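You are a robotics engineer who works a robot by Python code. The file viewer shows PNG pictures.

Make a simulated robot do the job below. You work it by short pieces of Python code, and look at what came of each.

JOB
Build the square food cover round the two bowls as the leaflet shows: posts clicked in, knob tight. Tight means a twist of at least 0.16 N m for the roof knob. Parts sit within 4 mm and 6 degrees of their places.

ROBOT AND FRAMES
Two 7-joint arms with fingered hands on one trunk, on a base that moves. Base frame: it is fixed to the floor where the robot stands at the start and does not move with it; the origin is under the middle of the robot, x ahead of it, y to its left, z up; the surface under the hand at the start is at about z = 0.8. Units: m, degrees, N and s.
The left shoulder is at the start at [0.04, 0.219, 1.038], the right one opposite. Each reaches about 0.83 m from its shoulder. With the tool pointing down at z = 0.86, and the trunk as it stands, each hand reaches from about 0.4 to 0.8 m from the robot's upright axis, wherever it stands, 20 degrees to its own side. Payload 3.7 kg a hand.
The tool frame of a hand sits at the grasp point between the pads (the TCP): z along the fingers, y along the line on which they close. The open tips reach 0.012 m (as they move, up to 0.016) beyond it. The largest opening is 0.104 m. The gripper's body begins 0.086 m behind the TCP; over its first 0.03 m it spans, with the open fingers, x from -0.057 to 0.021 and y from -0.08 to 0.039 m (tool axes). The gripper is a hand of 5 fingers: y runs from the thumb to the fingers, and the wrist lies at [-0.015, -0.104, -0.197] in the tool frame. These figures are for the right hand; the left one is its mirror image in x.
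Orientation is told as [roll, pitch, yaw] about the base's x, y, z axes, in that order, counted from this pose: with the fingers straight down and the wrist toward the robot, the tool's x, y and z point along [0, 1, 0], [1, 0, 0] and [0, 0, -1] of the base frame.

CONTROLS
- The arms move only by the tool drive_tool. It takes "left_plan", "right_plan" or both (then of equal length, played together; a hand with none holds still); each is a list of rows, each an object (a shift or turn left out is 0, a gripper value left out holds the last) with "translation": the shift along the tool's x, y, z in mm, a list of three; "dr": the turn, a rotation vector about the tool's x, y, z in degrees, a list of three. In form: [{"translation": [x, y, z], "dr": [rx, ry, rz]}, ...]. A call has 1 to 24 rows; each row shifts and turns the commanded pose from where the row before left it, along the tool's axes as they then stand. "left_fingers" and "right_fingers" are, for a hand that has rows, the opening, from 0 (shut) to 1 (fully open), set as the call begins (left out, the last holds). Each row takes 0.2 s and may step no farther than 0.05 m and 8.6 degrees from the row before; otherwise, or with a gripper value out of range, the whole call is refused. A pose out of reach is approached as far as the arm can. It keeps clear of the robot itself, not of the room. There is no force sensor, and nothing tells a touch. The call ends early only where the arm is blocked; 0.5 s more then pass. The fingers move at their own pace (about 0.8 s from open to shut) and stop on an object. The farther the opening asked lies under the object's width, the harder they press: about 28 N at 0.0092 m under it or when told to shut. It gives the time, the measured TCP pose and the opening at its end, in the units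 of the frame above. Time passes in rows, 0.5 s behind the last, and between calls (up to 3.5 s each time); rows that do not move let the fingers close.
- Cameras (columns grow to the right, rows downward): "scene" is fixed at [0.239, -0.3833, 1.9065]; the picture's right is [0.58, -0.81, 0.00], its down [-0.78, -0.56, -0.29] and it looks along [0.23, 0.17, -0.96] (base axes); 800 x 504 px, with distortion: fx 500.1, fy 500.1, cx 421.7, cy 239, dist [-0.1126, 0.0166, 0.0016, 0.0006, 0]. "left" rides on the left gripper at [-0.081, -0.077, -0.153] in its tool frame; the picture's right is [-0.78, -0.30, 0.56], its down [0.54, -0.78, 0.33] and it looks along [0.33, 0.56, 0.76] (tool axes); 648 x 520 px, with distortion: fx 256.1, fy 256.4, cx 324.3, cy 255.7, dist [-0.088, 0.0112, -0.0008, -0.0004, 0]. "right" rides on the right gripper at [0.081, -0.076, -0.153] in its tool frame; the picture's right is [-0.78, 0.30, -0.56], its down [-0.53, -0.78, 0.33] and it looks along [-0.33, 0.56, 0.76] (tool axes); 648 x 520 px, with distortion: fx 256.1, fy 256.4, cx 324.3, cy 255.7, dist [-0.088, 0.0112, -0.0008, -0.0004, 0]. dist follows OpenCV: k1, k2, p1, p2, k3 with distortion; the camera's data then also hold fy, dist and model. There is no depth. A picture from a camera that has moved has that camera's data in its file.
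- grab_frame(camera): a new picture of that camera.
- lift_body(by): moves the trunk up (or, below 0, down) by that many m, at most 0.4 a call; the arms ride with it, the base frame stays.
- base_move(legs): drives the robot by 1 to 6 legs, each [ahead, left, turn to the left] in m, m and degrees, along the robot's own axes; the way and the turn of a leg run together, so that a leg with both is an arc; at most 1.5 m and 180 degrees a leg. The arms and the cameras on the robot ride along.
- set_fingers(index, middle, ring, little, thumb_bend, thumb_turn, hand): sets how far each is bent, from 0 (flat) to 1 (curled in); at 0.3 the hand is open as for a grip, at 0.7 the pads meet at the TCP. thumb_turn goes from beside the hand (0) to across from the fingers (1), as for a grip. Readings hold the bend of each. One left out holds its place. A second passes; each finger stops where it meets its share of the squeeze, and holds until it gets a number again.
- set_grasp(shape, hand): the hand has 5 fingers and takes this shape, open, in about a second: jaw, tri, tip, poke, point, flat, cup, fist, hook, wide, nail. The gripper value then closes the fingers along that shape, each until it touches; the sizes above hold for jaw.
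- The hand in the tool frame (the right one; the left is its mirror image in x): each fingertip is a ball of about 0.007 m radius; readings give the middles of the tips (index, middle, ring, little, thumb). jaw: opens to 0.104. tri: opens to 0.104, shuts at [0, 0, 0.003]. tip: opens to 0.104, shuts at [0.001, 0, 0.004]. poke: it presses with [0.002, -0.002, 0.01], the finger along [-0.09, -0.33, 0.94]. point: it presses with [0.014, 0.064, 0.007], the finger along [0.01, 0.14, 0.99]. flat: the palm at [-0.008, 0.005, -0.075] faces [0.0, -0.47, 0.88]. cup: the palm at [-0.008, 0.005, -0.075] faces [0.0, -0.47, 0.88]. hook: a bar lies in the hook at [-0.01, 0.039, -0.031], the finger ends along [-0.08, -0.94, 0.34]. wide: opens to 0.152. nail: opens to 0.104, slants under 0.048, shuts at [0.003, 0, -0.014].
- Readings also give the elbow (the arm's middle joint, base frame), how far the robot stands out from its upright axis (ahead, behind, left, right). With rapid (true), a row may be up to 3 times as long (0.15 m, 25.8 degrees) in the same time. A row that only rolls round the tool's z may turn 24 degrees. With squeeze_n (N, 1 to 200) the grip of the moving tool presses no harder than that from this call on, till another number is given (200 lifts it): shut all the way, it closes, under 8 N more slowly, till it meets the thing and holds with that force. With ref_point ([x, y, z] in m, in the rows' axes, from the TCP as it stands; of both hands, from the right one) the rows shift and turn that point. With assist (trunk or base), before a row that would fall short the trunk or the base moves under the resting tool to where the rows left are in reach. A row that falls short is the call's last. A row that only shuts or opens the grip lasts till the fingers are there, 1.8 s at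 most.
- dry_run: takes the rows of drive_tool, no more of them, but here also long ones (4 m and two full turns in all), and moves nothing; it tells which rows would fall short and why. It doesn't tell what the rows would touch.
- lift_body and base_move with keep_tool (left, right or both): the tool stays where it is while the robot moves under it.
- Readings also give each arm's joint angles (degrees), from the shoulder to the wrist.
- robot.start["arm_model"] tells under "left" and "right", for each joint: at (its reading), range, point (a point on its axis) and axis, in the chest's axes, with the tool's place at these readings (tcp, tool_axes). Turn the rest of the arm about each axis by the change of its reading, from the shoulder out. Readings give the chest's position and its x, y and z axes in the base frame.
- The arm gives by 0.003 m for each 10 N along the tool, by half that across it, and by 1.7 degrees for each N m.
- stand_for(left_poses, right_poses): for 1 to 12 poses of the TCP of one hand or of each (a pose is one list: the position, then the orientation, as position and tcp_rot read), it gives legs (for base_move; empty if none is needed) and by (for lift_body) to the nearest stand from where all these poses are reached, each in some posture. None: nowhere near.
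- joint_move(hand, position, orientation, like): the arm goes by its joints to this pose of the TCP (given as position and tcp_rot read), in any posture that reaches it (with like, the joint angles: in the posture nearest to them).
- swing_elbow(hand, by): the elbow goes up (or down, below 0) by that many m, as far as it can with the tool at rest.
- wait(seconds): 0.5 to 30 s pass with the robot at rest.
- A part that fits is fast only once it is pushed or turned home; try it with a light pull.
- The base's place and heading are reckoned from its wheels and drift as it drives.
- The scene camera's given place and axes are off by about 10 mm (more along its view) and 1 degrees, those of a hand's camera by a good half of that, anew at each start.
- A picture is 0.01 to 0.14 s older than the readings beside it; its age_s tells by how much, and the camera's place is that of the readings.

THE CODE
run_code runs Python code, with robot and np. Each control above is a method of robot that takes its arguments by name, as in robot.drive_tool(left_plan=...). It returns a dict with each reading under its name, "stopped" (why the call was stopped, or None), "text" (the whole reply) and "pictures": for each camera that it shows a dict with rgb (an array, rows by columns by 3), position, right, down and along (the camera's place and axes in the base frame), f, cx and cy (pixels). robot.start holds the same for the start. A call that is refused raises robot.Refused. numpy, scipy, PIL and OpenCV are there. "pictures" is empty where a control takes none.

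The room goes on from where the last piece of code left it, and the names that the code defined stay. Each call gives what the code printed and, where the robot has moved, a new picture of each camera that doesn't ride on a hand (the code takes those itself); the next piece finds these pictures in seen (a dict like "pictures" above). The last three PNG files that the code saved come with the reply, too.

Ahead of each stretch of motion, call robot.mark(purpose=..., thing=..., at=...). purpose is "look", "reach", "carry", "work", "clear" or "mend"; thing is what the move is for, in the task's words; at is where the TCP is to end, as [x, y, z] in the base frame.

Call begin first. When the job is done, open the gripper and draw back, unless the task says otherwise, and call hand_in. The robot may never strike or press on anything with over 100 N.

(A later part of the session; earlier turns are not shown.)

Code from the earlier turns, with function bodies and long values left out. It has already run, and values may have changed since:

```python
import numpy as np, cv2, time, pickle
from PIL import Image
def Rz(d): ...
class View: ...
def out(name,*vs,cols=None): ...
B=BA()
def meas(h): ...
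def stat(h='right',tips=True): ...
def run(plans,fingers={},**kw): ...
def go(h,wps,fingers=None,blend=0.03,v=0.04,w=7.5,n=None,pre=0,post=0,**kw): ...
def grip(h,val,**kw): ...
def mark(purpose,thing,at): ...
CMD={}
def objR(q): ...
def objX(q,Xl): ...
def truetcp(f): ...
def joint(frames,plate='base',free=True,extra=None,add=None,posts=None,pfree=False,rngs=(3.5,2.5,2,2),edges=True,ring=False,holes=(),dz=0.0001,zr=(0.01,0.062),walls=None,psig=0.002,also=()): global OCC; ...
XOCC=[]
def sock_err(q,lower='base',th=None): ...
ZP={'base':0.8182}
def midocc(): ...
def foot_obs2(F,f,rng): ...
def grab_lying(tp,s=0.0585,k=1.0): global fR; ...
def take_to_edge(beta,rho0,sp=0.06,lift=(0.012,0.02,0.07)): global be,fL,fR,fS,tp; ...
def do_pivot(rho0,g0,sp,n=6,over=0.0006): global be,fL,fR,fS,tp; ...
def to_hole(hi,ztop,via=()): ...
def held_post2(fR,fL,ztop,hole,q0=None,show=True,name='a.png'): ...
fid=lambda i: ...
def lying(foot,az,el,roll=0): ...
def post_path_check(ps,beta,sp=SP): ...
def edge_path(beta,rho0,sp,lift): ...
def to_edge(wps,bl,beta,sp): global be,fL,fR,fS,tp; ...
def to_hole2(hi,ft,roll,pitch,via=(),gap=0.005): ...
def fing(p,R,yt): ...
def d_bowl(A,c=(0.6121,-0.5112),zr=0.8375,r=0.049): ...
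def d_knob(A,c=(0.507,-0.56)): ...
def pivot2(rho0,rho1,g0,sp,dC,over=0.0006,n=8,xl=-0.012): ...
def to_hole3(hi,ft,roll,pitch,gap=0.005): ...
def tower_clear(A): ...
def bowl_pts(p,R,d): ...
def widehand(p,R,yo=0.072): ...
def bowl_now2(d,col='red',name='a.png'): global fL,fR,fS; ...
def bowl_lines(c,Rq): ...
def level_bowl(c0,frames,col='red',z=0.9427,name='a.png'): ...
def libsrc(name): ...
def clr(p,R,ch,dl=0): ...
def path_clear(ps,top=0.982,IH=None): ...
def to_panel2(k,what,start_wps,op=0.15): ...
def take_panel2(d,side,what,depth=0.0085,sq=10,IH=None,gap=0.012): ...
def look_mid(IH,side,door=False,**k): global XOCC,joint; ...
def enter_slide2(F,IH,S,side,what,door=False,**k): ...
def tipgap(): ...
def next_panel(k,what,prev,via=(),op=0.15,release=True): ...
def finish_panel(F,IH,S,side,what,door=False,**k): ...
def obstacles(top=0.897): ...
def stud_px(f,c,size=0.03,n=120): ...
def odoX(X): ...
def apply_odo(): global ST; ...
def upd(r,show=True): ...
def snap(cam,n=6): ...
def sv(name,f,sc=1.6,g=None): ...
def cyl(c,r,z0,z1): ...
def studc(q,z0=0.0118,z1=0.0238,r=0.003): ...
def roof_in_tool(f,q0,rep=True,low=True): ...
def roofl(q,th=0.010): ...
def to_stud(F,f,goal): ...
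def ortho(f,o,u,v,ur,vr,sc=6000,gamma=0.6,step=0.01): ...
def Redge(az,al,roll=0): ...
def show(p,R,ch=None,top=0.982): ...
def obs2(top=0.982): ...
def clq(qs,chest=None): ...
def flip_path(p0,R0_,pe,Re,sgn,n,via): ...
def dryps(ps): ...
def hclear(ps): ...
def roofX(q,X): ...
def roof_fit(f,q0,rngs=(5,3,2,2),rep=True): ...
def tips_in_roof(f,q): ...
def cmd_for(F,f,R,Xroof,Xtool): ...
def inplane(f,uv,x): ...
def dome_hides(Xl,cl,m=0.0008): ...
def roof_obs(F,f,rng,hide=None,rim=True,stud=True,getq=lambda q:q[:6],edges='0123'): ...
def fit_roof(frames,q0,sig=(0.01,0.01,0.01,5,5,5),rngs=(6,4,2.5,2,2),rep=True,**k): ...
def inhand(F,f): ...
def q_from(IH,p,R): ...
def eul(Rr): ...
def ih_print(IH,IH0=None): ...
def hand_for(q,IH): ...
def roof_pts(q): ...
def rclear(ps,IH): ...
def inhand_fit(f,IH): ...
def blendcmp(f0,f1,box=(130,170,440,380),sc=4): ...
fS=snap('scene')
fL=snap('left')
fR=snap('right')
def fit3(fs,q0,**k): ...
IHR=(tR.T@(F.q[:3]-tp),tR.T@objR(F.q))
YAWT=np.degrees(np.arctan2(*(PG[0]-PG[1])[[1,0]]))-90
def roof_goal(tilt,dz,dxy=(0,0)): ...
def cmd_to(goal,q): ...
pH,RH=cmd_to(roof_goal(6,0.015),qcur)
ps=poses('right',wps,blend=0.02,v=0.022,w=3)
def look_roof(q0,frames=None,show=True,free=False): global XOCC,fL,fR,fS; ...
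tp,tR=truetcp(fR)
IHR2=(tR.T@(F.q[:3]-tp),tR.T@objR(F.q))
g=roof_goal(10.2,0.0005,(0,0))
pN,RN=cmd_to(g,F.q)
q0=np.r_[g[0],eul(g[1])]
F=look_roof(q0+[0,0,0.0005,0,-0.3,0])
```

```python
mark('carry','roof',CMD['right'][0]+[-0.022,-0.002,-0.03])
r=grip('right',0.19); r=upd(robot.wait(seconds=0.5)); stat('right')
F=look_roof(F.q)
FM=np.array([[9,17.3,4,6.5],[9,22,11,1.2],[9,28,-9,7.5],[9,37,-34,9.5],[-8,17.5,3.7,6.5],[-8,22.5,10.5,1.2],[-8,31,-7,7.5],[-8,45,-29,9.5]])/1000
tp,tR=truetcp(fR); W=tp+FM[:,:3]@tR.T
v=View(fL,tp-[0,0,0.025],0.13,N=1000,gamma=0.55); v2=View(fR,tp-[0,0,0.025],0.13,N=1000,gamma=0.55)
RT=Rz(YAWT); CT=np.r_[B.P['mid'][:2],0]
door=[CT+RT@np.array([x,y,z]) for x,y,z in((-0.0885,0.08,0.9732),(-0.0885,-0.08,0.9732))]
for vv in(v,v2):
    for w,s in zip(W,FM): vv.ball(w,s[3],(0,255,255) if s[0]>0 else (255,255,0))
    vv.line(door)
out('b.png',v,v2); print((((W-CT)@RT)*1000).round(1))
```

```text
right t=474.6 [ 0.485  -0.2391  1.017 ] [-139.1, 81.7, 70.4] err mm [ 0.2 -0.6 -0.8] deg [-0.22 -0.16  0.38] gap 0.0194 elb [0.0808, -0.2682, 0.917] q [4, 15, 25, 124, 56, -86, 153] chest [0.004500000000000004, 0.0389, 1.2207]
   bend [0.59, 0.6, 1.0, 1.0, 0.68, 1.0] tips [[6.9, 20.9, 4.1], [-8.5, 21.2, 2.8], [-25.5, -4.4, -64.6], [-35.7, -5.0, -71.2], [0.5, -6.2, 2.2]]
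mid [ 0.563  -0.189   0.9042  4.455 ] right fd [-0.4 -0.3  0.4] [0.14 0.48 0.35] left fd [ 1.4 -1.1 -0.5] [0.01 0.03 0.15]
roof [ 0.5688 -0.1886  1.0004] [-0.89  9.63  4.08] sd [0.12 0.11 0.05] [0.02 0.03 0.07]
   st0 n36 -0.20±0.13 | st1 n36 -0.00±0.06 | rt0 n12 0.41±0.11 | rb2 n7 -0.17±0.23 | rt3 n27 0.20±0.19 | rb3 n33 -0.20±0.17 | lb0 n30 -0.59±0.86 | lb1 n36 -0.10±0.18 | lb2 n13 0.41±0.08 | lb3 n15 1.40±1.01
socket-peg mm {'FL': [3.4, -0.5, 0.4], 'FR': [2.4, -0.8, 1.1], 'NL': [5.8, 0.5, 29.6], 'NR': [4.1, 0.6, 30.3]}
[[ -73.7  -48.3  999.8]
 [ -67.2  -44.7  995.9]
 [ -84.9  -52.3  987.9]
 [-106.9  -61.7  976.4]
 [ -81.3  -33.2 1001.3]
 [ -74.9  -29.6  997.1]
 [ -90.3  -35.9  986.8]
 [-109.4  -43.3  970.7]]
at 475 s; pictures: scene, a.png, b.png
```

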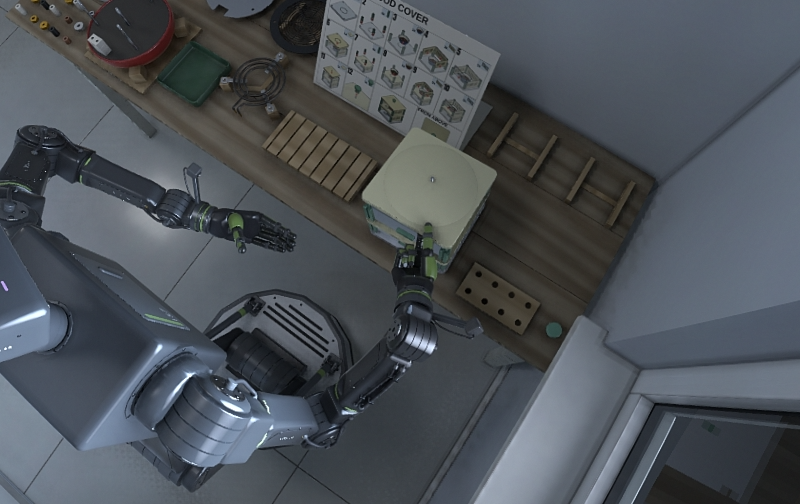

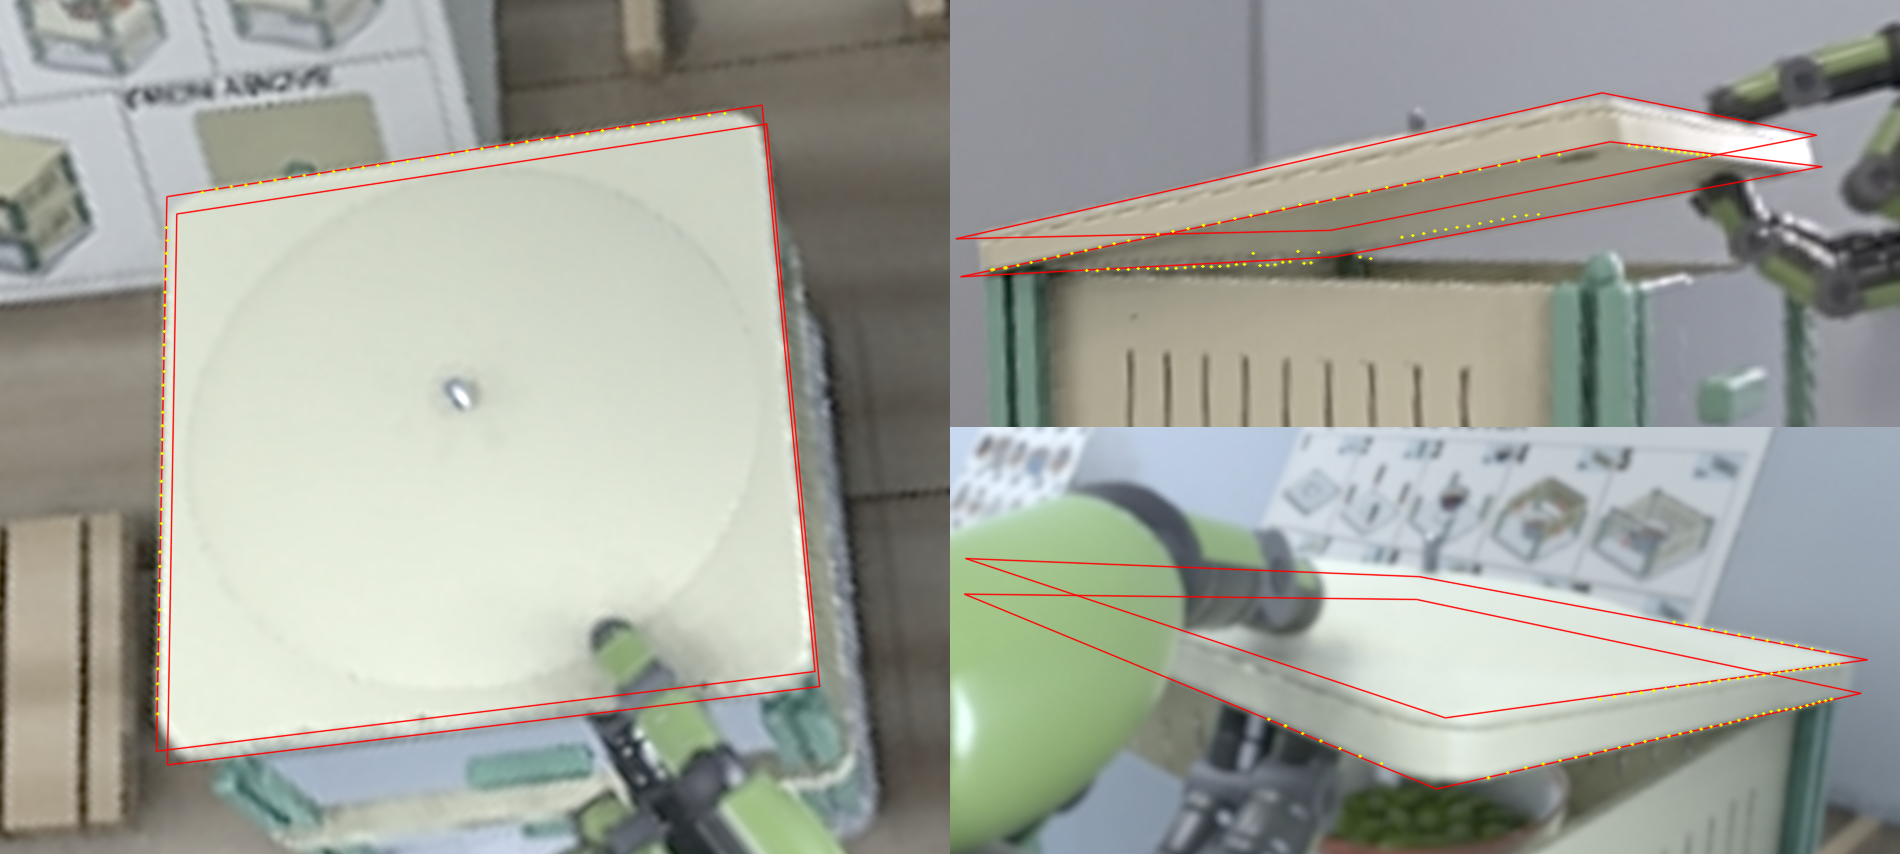

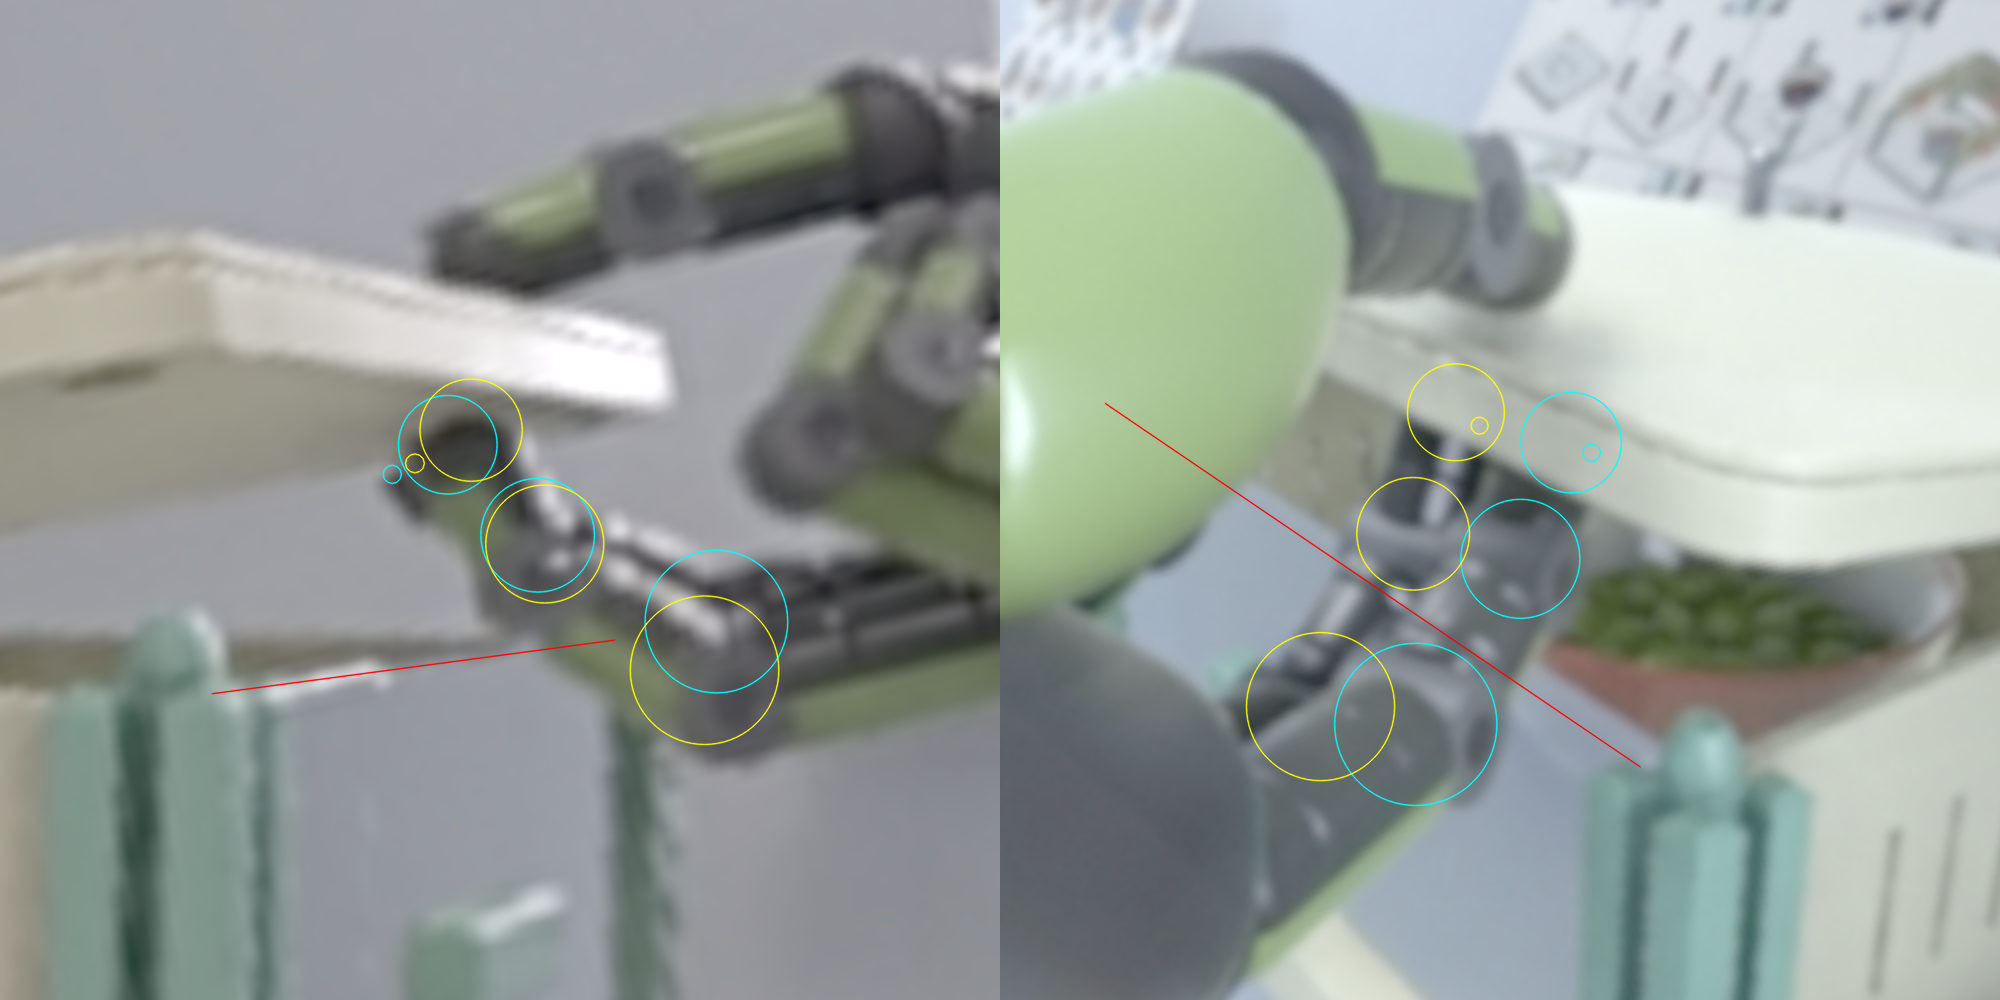

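```python
p0,R0_=CMD['right']; pl0=p0.copy()
ps=[(p0+RT@np.array([x,0,z])/1000,R0_) for x,z in((-3,0),(-7,-1.2),(-11,-4.5),(-15,-8.5),(-18.5,-12),(-21,-15))]
r=run({'right':ps}); stat('right')
g=roof_goal(4.0,0.0005); F=look_roof(np.r_[g[0],eul(g[1])])
FM[:,1]+=0.0036
def fview():
    tp,tR=truetcp(fR); W=tp+FM[:,:3]@tR.T
    v=View(fL,tp-[0,0,0.025],0.13,N=950,gamma=0.55); v2=View(fR,tp-[0,0,0.025],0.13,N=950,gamma=0.55)
    for vv in(v,v2):
        for w,s in zip(W,FM): vv.ball(w,s[3],(0,255,255) if s[0]>0 else (255,255,0))
        vv.line(door)
    out('b.png',v,v2); print((((W-CT)@RT)*1000).round(1)[[0,1,2,4]].tolist())
fview()
```

```text
right t=476.3 [ 0.4628 -0.2397  1.0039] [-139.3, 81.7, 70.1] err mm [-1.1  0.4  1.1] deg [-0.23 -0.19  0.28] gap 0.0202 elb [0.055400000000000005, -0.2621, 0.916] q [-1, 13, 28, 126, 58, -84, 150] chest [0.004500000000000004, 0.0389, 1.2207]
   bend [0.6, 0.6, 1.0, 1.0, 0.68, 1.0] tips [[7.6, 21.9, 2.3], [-7.8, 20.7, 1.4], [-25.5, -4.4, -64.6], [-35.7, -5.0, -71.2], [0.5, -6.2, 2.2]]
mid [ 0.563  -0.189   0.9042  4.455 ] right fd [-0.4 -1.4 -0.1] [0.12 0.22 0.15] left fd [ 1.1  0.3 -0.1] [-0.16  0.22  0.1 ]
roof [ 0.5627 -0.1889  0.9923] [-0.54  4.27  3.66] sd [0.12 0.11 0.05] [0.03 0.03 0.07]
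   st0 n36 -0.00±0.09 | st1 n36 -0.01±0.07 | rt0 n14 -0.09±0.14 | rt2 n8 1.57±0.57 | rb2 n8 -0.28±0.28 | rt3 n27 0.40±0.38 | rb3 n33 -0.30±0.34 | lb0 n29 1.01±0.96 | lb1 n34 0.00±0.33 | lb2 n15 -0.10±0.20 | lb3 n9 1.60±1.31
socket-peg mm {'FL': [-0.1, -0.9, 0.3], 'FR': [-2.2, -1.2, 1.0], 'NL': [0.3, 1.2, 13.3], 'NR': [-2.5, 1.3, 14.1]}
[[-95.7, -47.9, 982.7], [-89.1, -44.3, 978.8], [-106.8, -51.9, 970.7], [-103.2, -32.7, 984.1]]
at 476 s; pictures: scene, a.png, b.png
```

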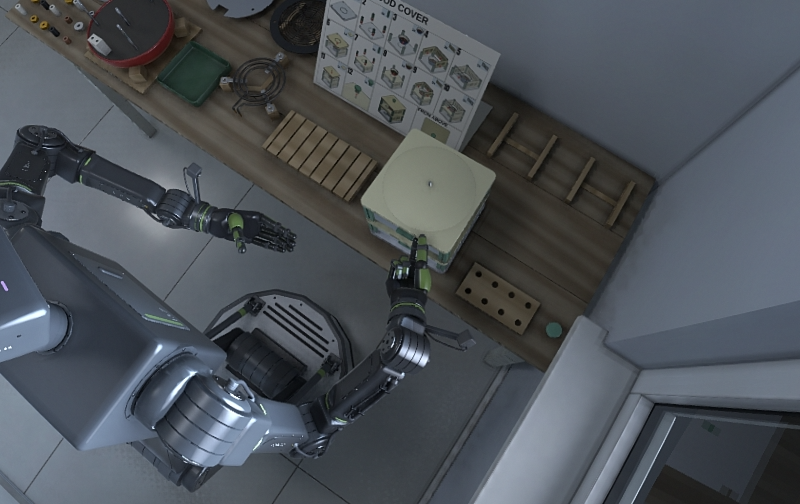

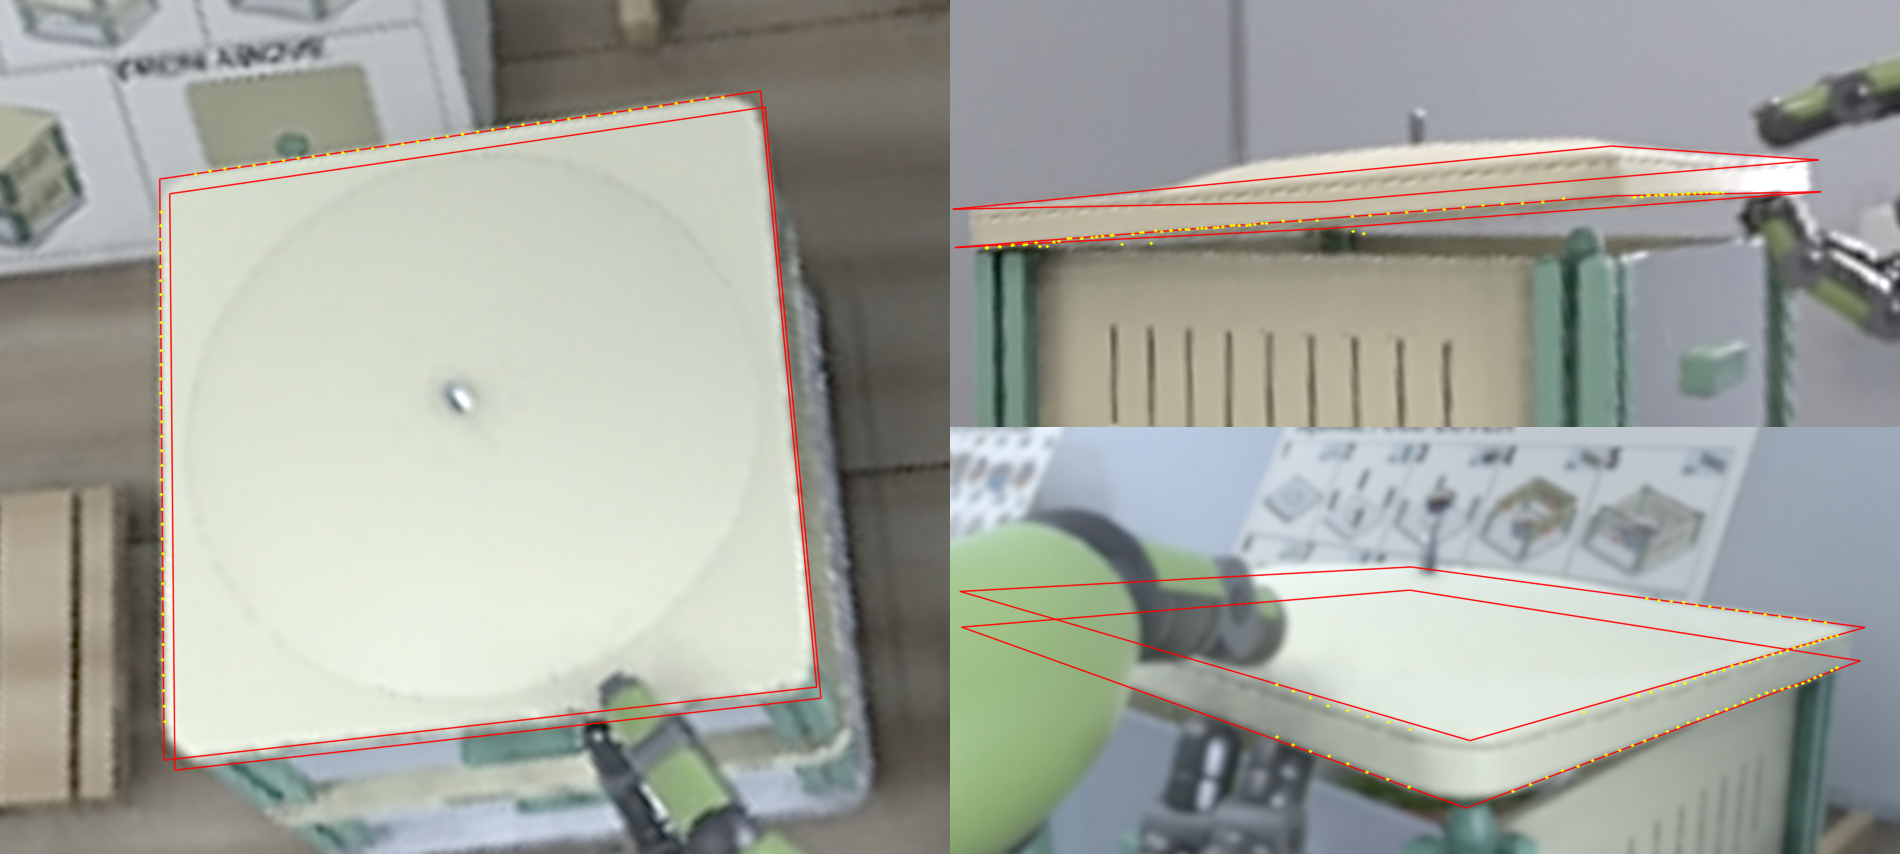

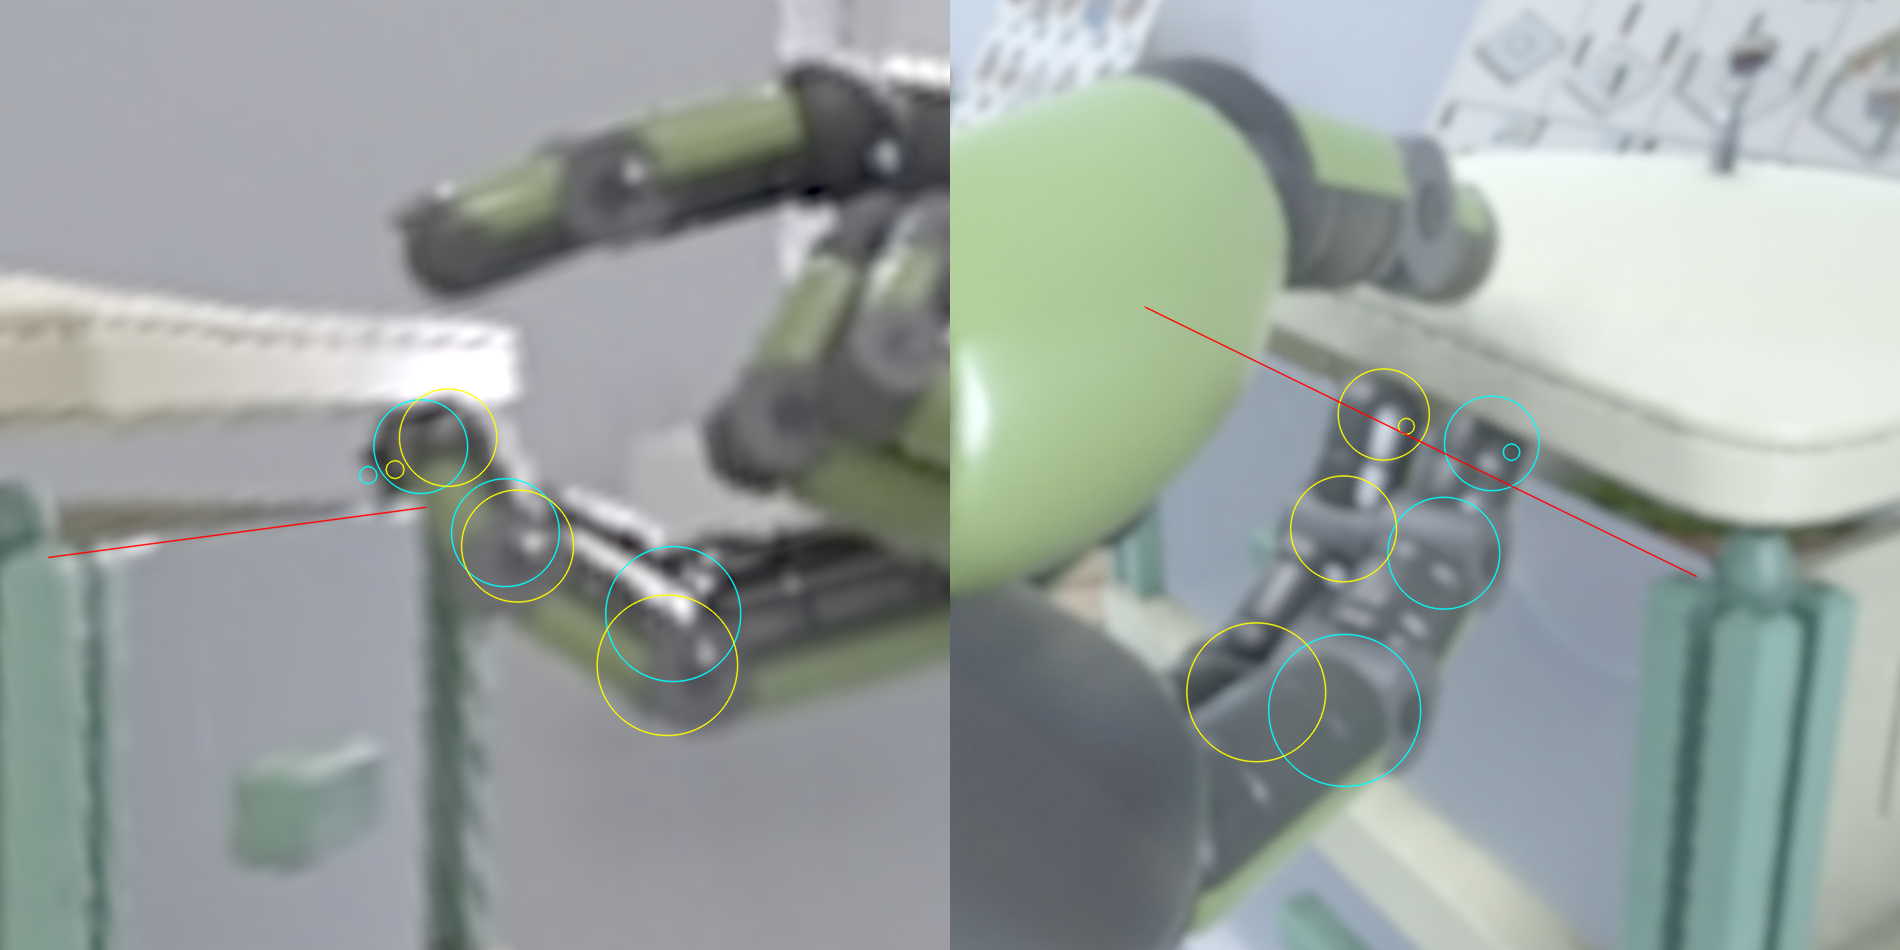

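```python
p0,R0_=CMD['right']
ps=[(p0+RT@np.array([x,0,z])/1000,R0_) for x,z in((-2.5,-1.5),(-2.5,-5),(-1.8,-8.5),(-1.5,-12),(-1.5,-15.5),(-2,-18))]
r=run({'right':ps}); stat('right')
g=roof_goal(0.0,0.0005); F=look_roof(np.r_[g[0],eul(g[1])]); fview()
out('c.png',View(fL,[0.55,-0.15,0.975],0.30,N=1800,gamma=0.7,asp=0.4))
```

```text
right t=478.0 [ 0.4611 -0.2408  0.9856] [-139.3, 81.7, 70.1] err mm [-0.8 -0.6  0.8] deg [-0.23 -0.19  0.28] gap 0.0131 elb [0.043800000000000006, -0.2562, 0.9101] q [-3, 12, 27, 125, 58, -82, 147] chest [0.004500000000000004, 0.039, 1.2207]
   bend [0.63, 0.65, 1.0, 1.0, 0.68, 1.0] tips [[7.7, 16.7, 2.6], [-6.8, 14.0, 3.1], [-25.5, -4.4, -64.6], [-35.7, -5.0, -71.2], [0.5, -6.2, 2.2]]
mid [ 0.563  -0.189   0.9042  4.455 ] right fd [ 0.1 -0.8  1.4] [0.15 0.3  0.2 ] left fd [ 0.7  1.3 -0. ] [-0.18  0.    0.01]
roof [ 0.5632 -0.1898  0.9865] [-0.11  0.73  4.15] sd [0.12 0.11 0.05] [0.03 0.03 0.07]
   st0 n36 -0.04±0.09 | st1 n36 0.01±0.08 | rt0 n14 -0.25±0.12 | rb2 n8 -0.19±0.36 | rt3 n27 0.42±0.48 | rb3 n30 -0.36±0.23 | lt0 n14 0.82±0.09 | lt1 n26 1.03±0.18 | lb1 n36 -0.18±0.20 | lt2 n10 1.21±0.15 | lb2 n20 -0.44±0.12
socket-peg mm {'FL': [0.4, -1.0, 0.1], 'FR': [-0.2, -1.4, 0.3], 'NL': [0.3, -0.5, 2.4], 'NR': [-1.0, -0.5, 2.5]}
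[[-96.9, -48.3, 965.9], [-90.4, -44.7, 962.0], [-108.1, -52.3, 953.9], [-104.5, -33.1, 967.3]]
at 479 s; pictures: scene, a.png, b.png, c.png
```

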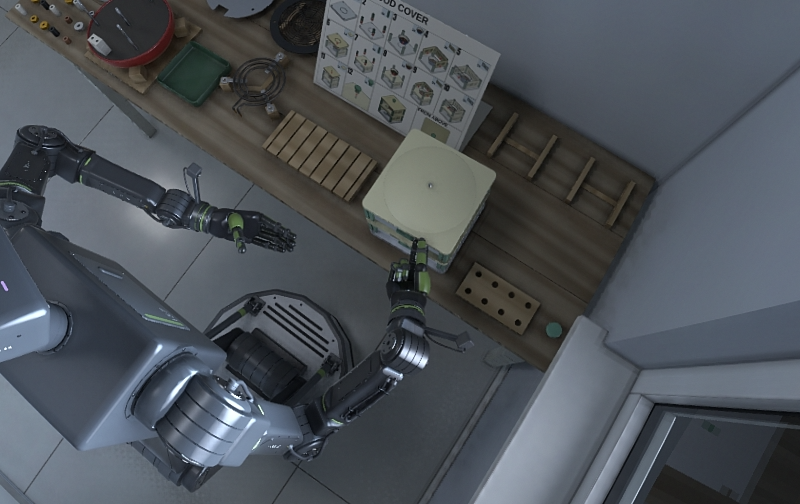

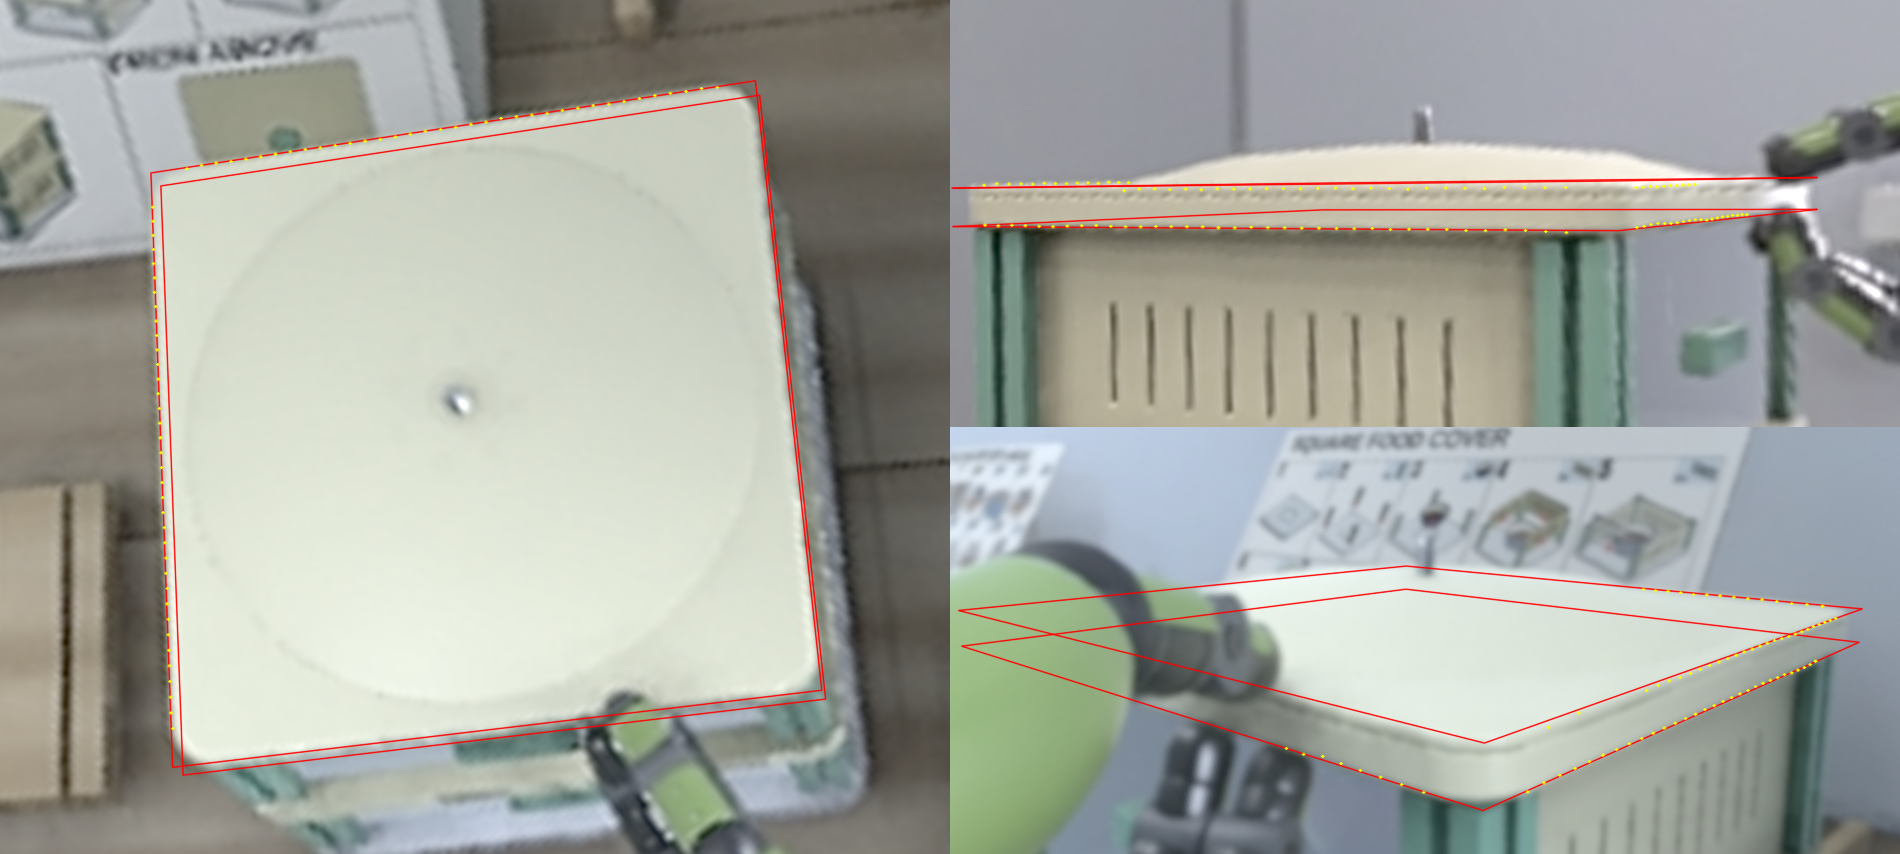

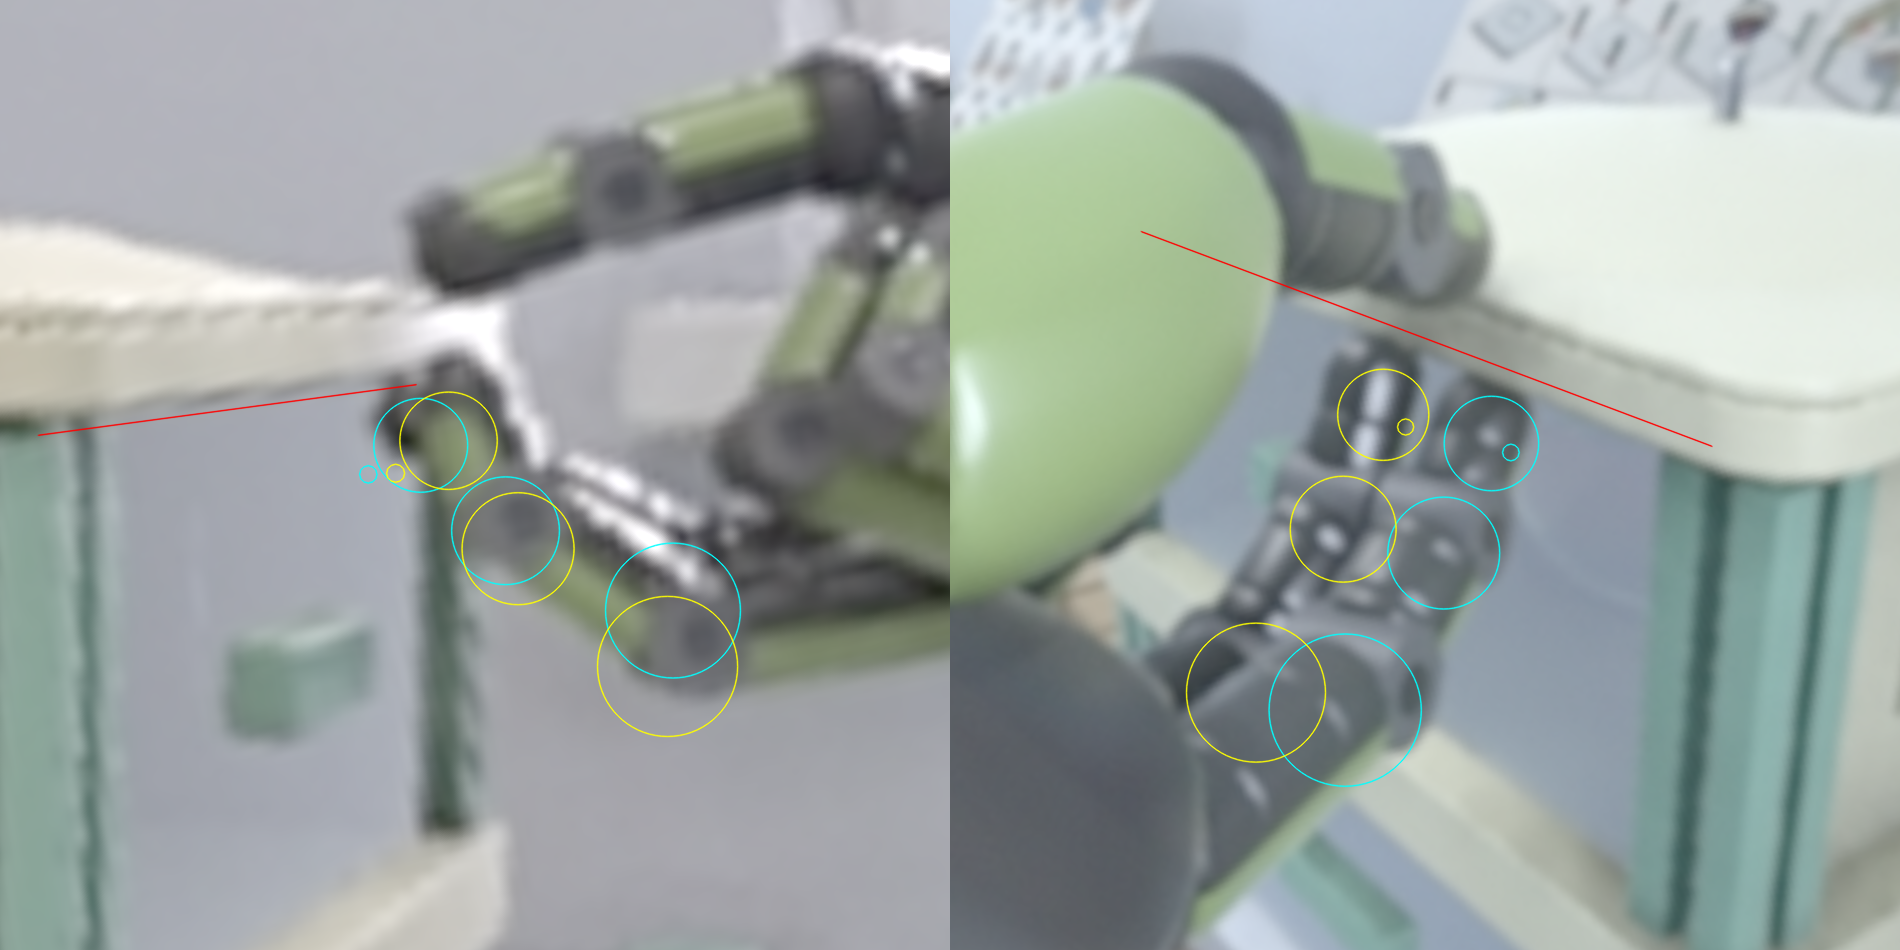

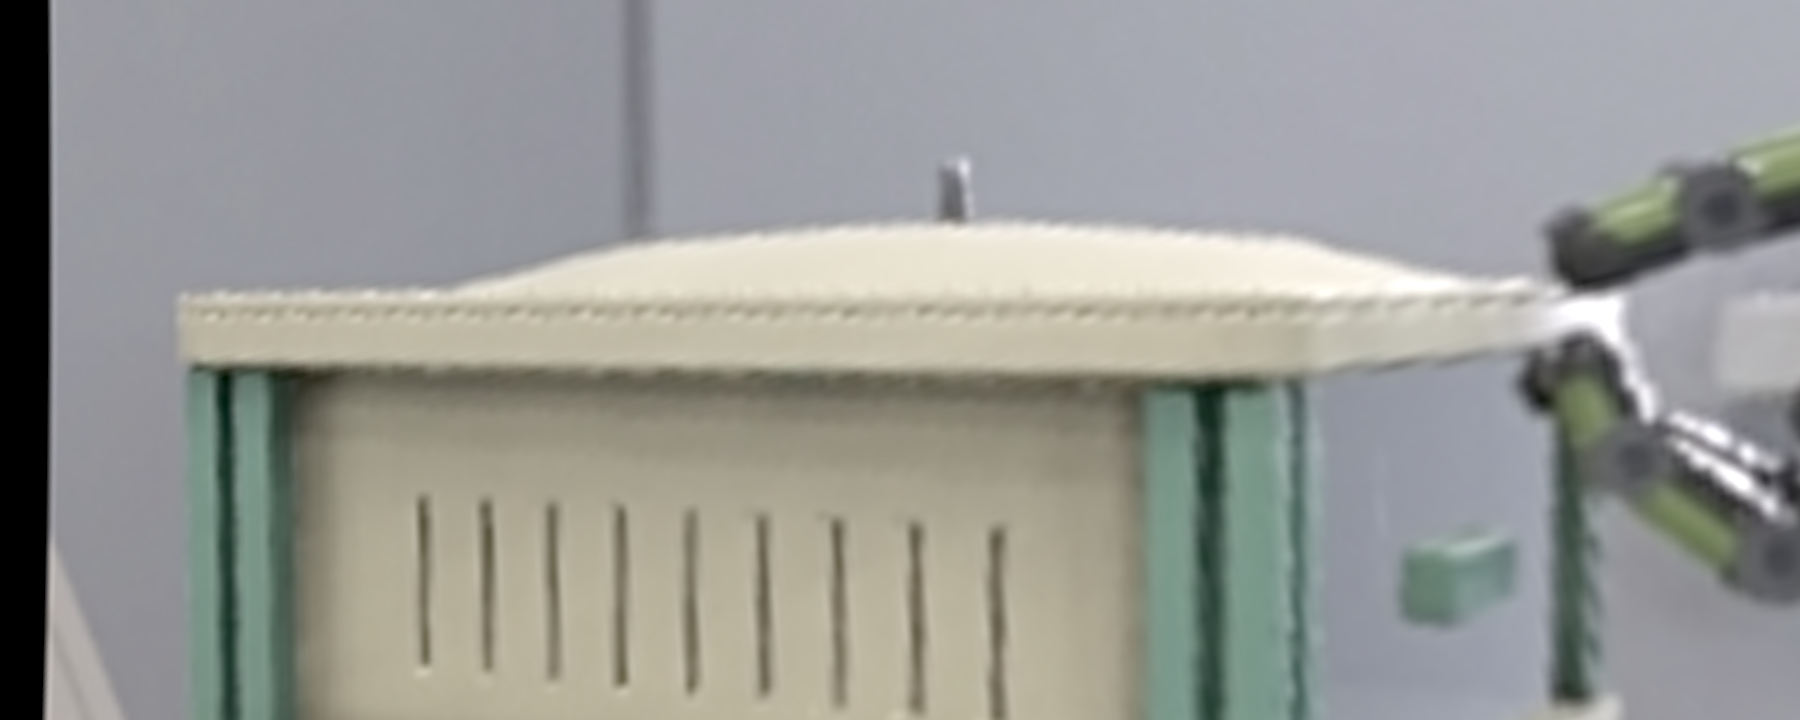

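```python
p0,R0_=CMD['right']
ps=[(p0+RT@np.array([x,y,z])/1000,R0_) for x,y,z in((-1,0,-1),(-4,0,-1.5),(-12,-2,-1),(-24,-8,2),(-34,-16,6))]
mark('clear','roof',ps[-1][0]); dryps(ps)
r=run({'right':ps},{'right':0.36}); stat('right')
g=roof_goal(0.0,0.0005); F=look_roof(np.r_[g[0],eul(g[1])])
out('c.png',View(fL,[0.55,-0.15,0.975],0.30,N=1800,gamma=0.7,asp=0.4)); sv('b.png',fR,2)
```

```text
dry 5 every row is in reach
right t=480.6 [ 0.4309 -0.2586  0.992 ] [-139.3, 81.7, 70.1] err mm [1.7 0.2 1.2] deg [-0.23 -0.19  0.28] gap 0.0381 elb [0.018600000000000005, -0.2613, 0.9196] q [-8, 13, 33, 128, 63, -84, 146] chest [0.0025000000000000022, 0.0386, 1.2201]
   bend [0.56, 0.56, 0.95, 0.96, 0.55, 1.0] tips [[8.0, 24.5, 3.9], [-8.0, 26.0, 3.3], [-25.2, -7.4, -56.1], [-35.8, -8.2, -61.2], [0.2, -27.4, 3.1]]
mid [ 0.563  -0.189   0.9042  4.455 ] right fd [-0.1 -0.4  0.1] [0.1  0.36 0.24] left fd [-0.7  1.2 -0.4] [-0.22  0.2  -0.14]
roof [ 0.563  -0.1898  0.9858] [-0.06  0.16  4.13] sd [0.12 0.11 0.04] [0.03 0.03 0.08]
   st0 n36 -0.09±0.11 | st1 n36 -0.05±0.10 | rt0 n15 -0.20±0.19 | rt2 n18 0.48±0.11 | rb2 n22 -1.02±0.15 | rt3 n33 0.30±0.33 | rb3 n32 -0.60±0.29 | lt0 n14 0.51±0.08 | lt1 n27 0.78±0.14 | lb1 n36 -0.21±0.12 | lt2 n10 0.68±0.12 | lb2 n16 -0.82±0.11
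socket-peg mm {'FL': [0.4, -1.0, 0.3], 'FR': [-0.3, -1.4, 0.4], 'NL': [0.3, -0.5, 0.7], 'NR': [-1.1, -0.4, 0.9]}
at 481 s; pictures: scene, a.png, c.png, b.png
```

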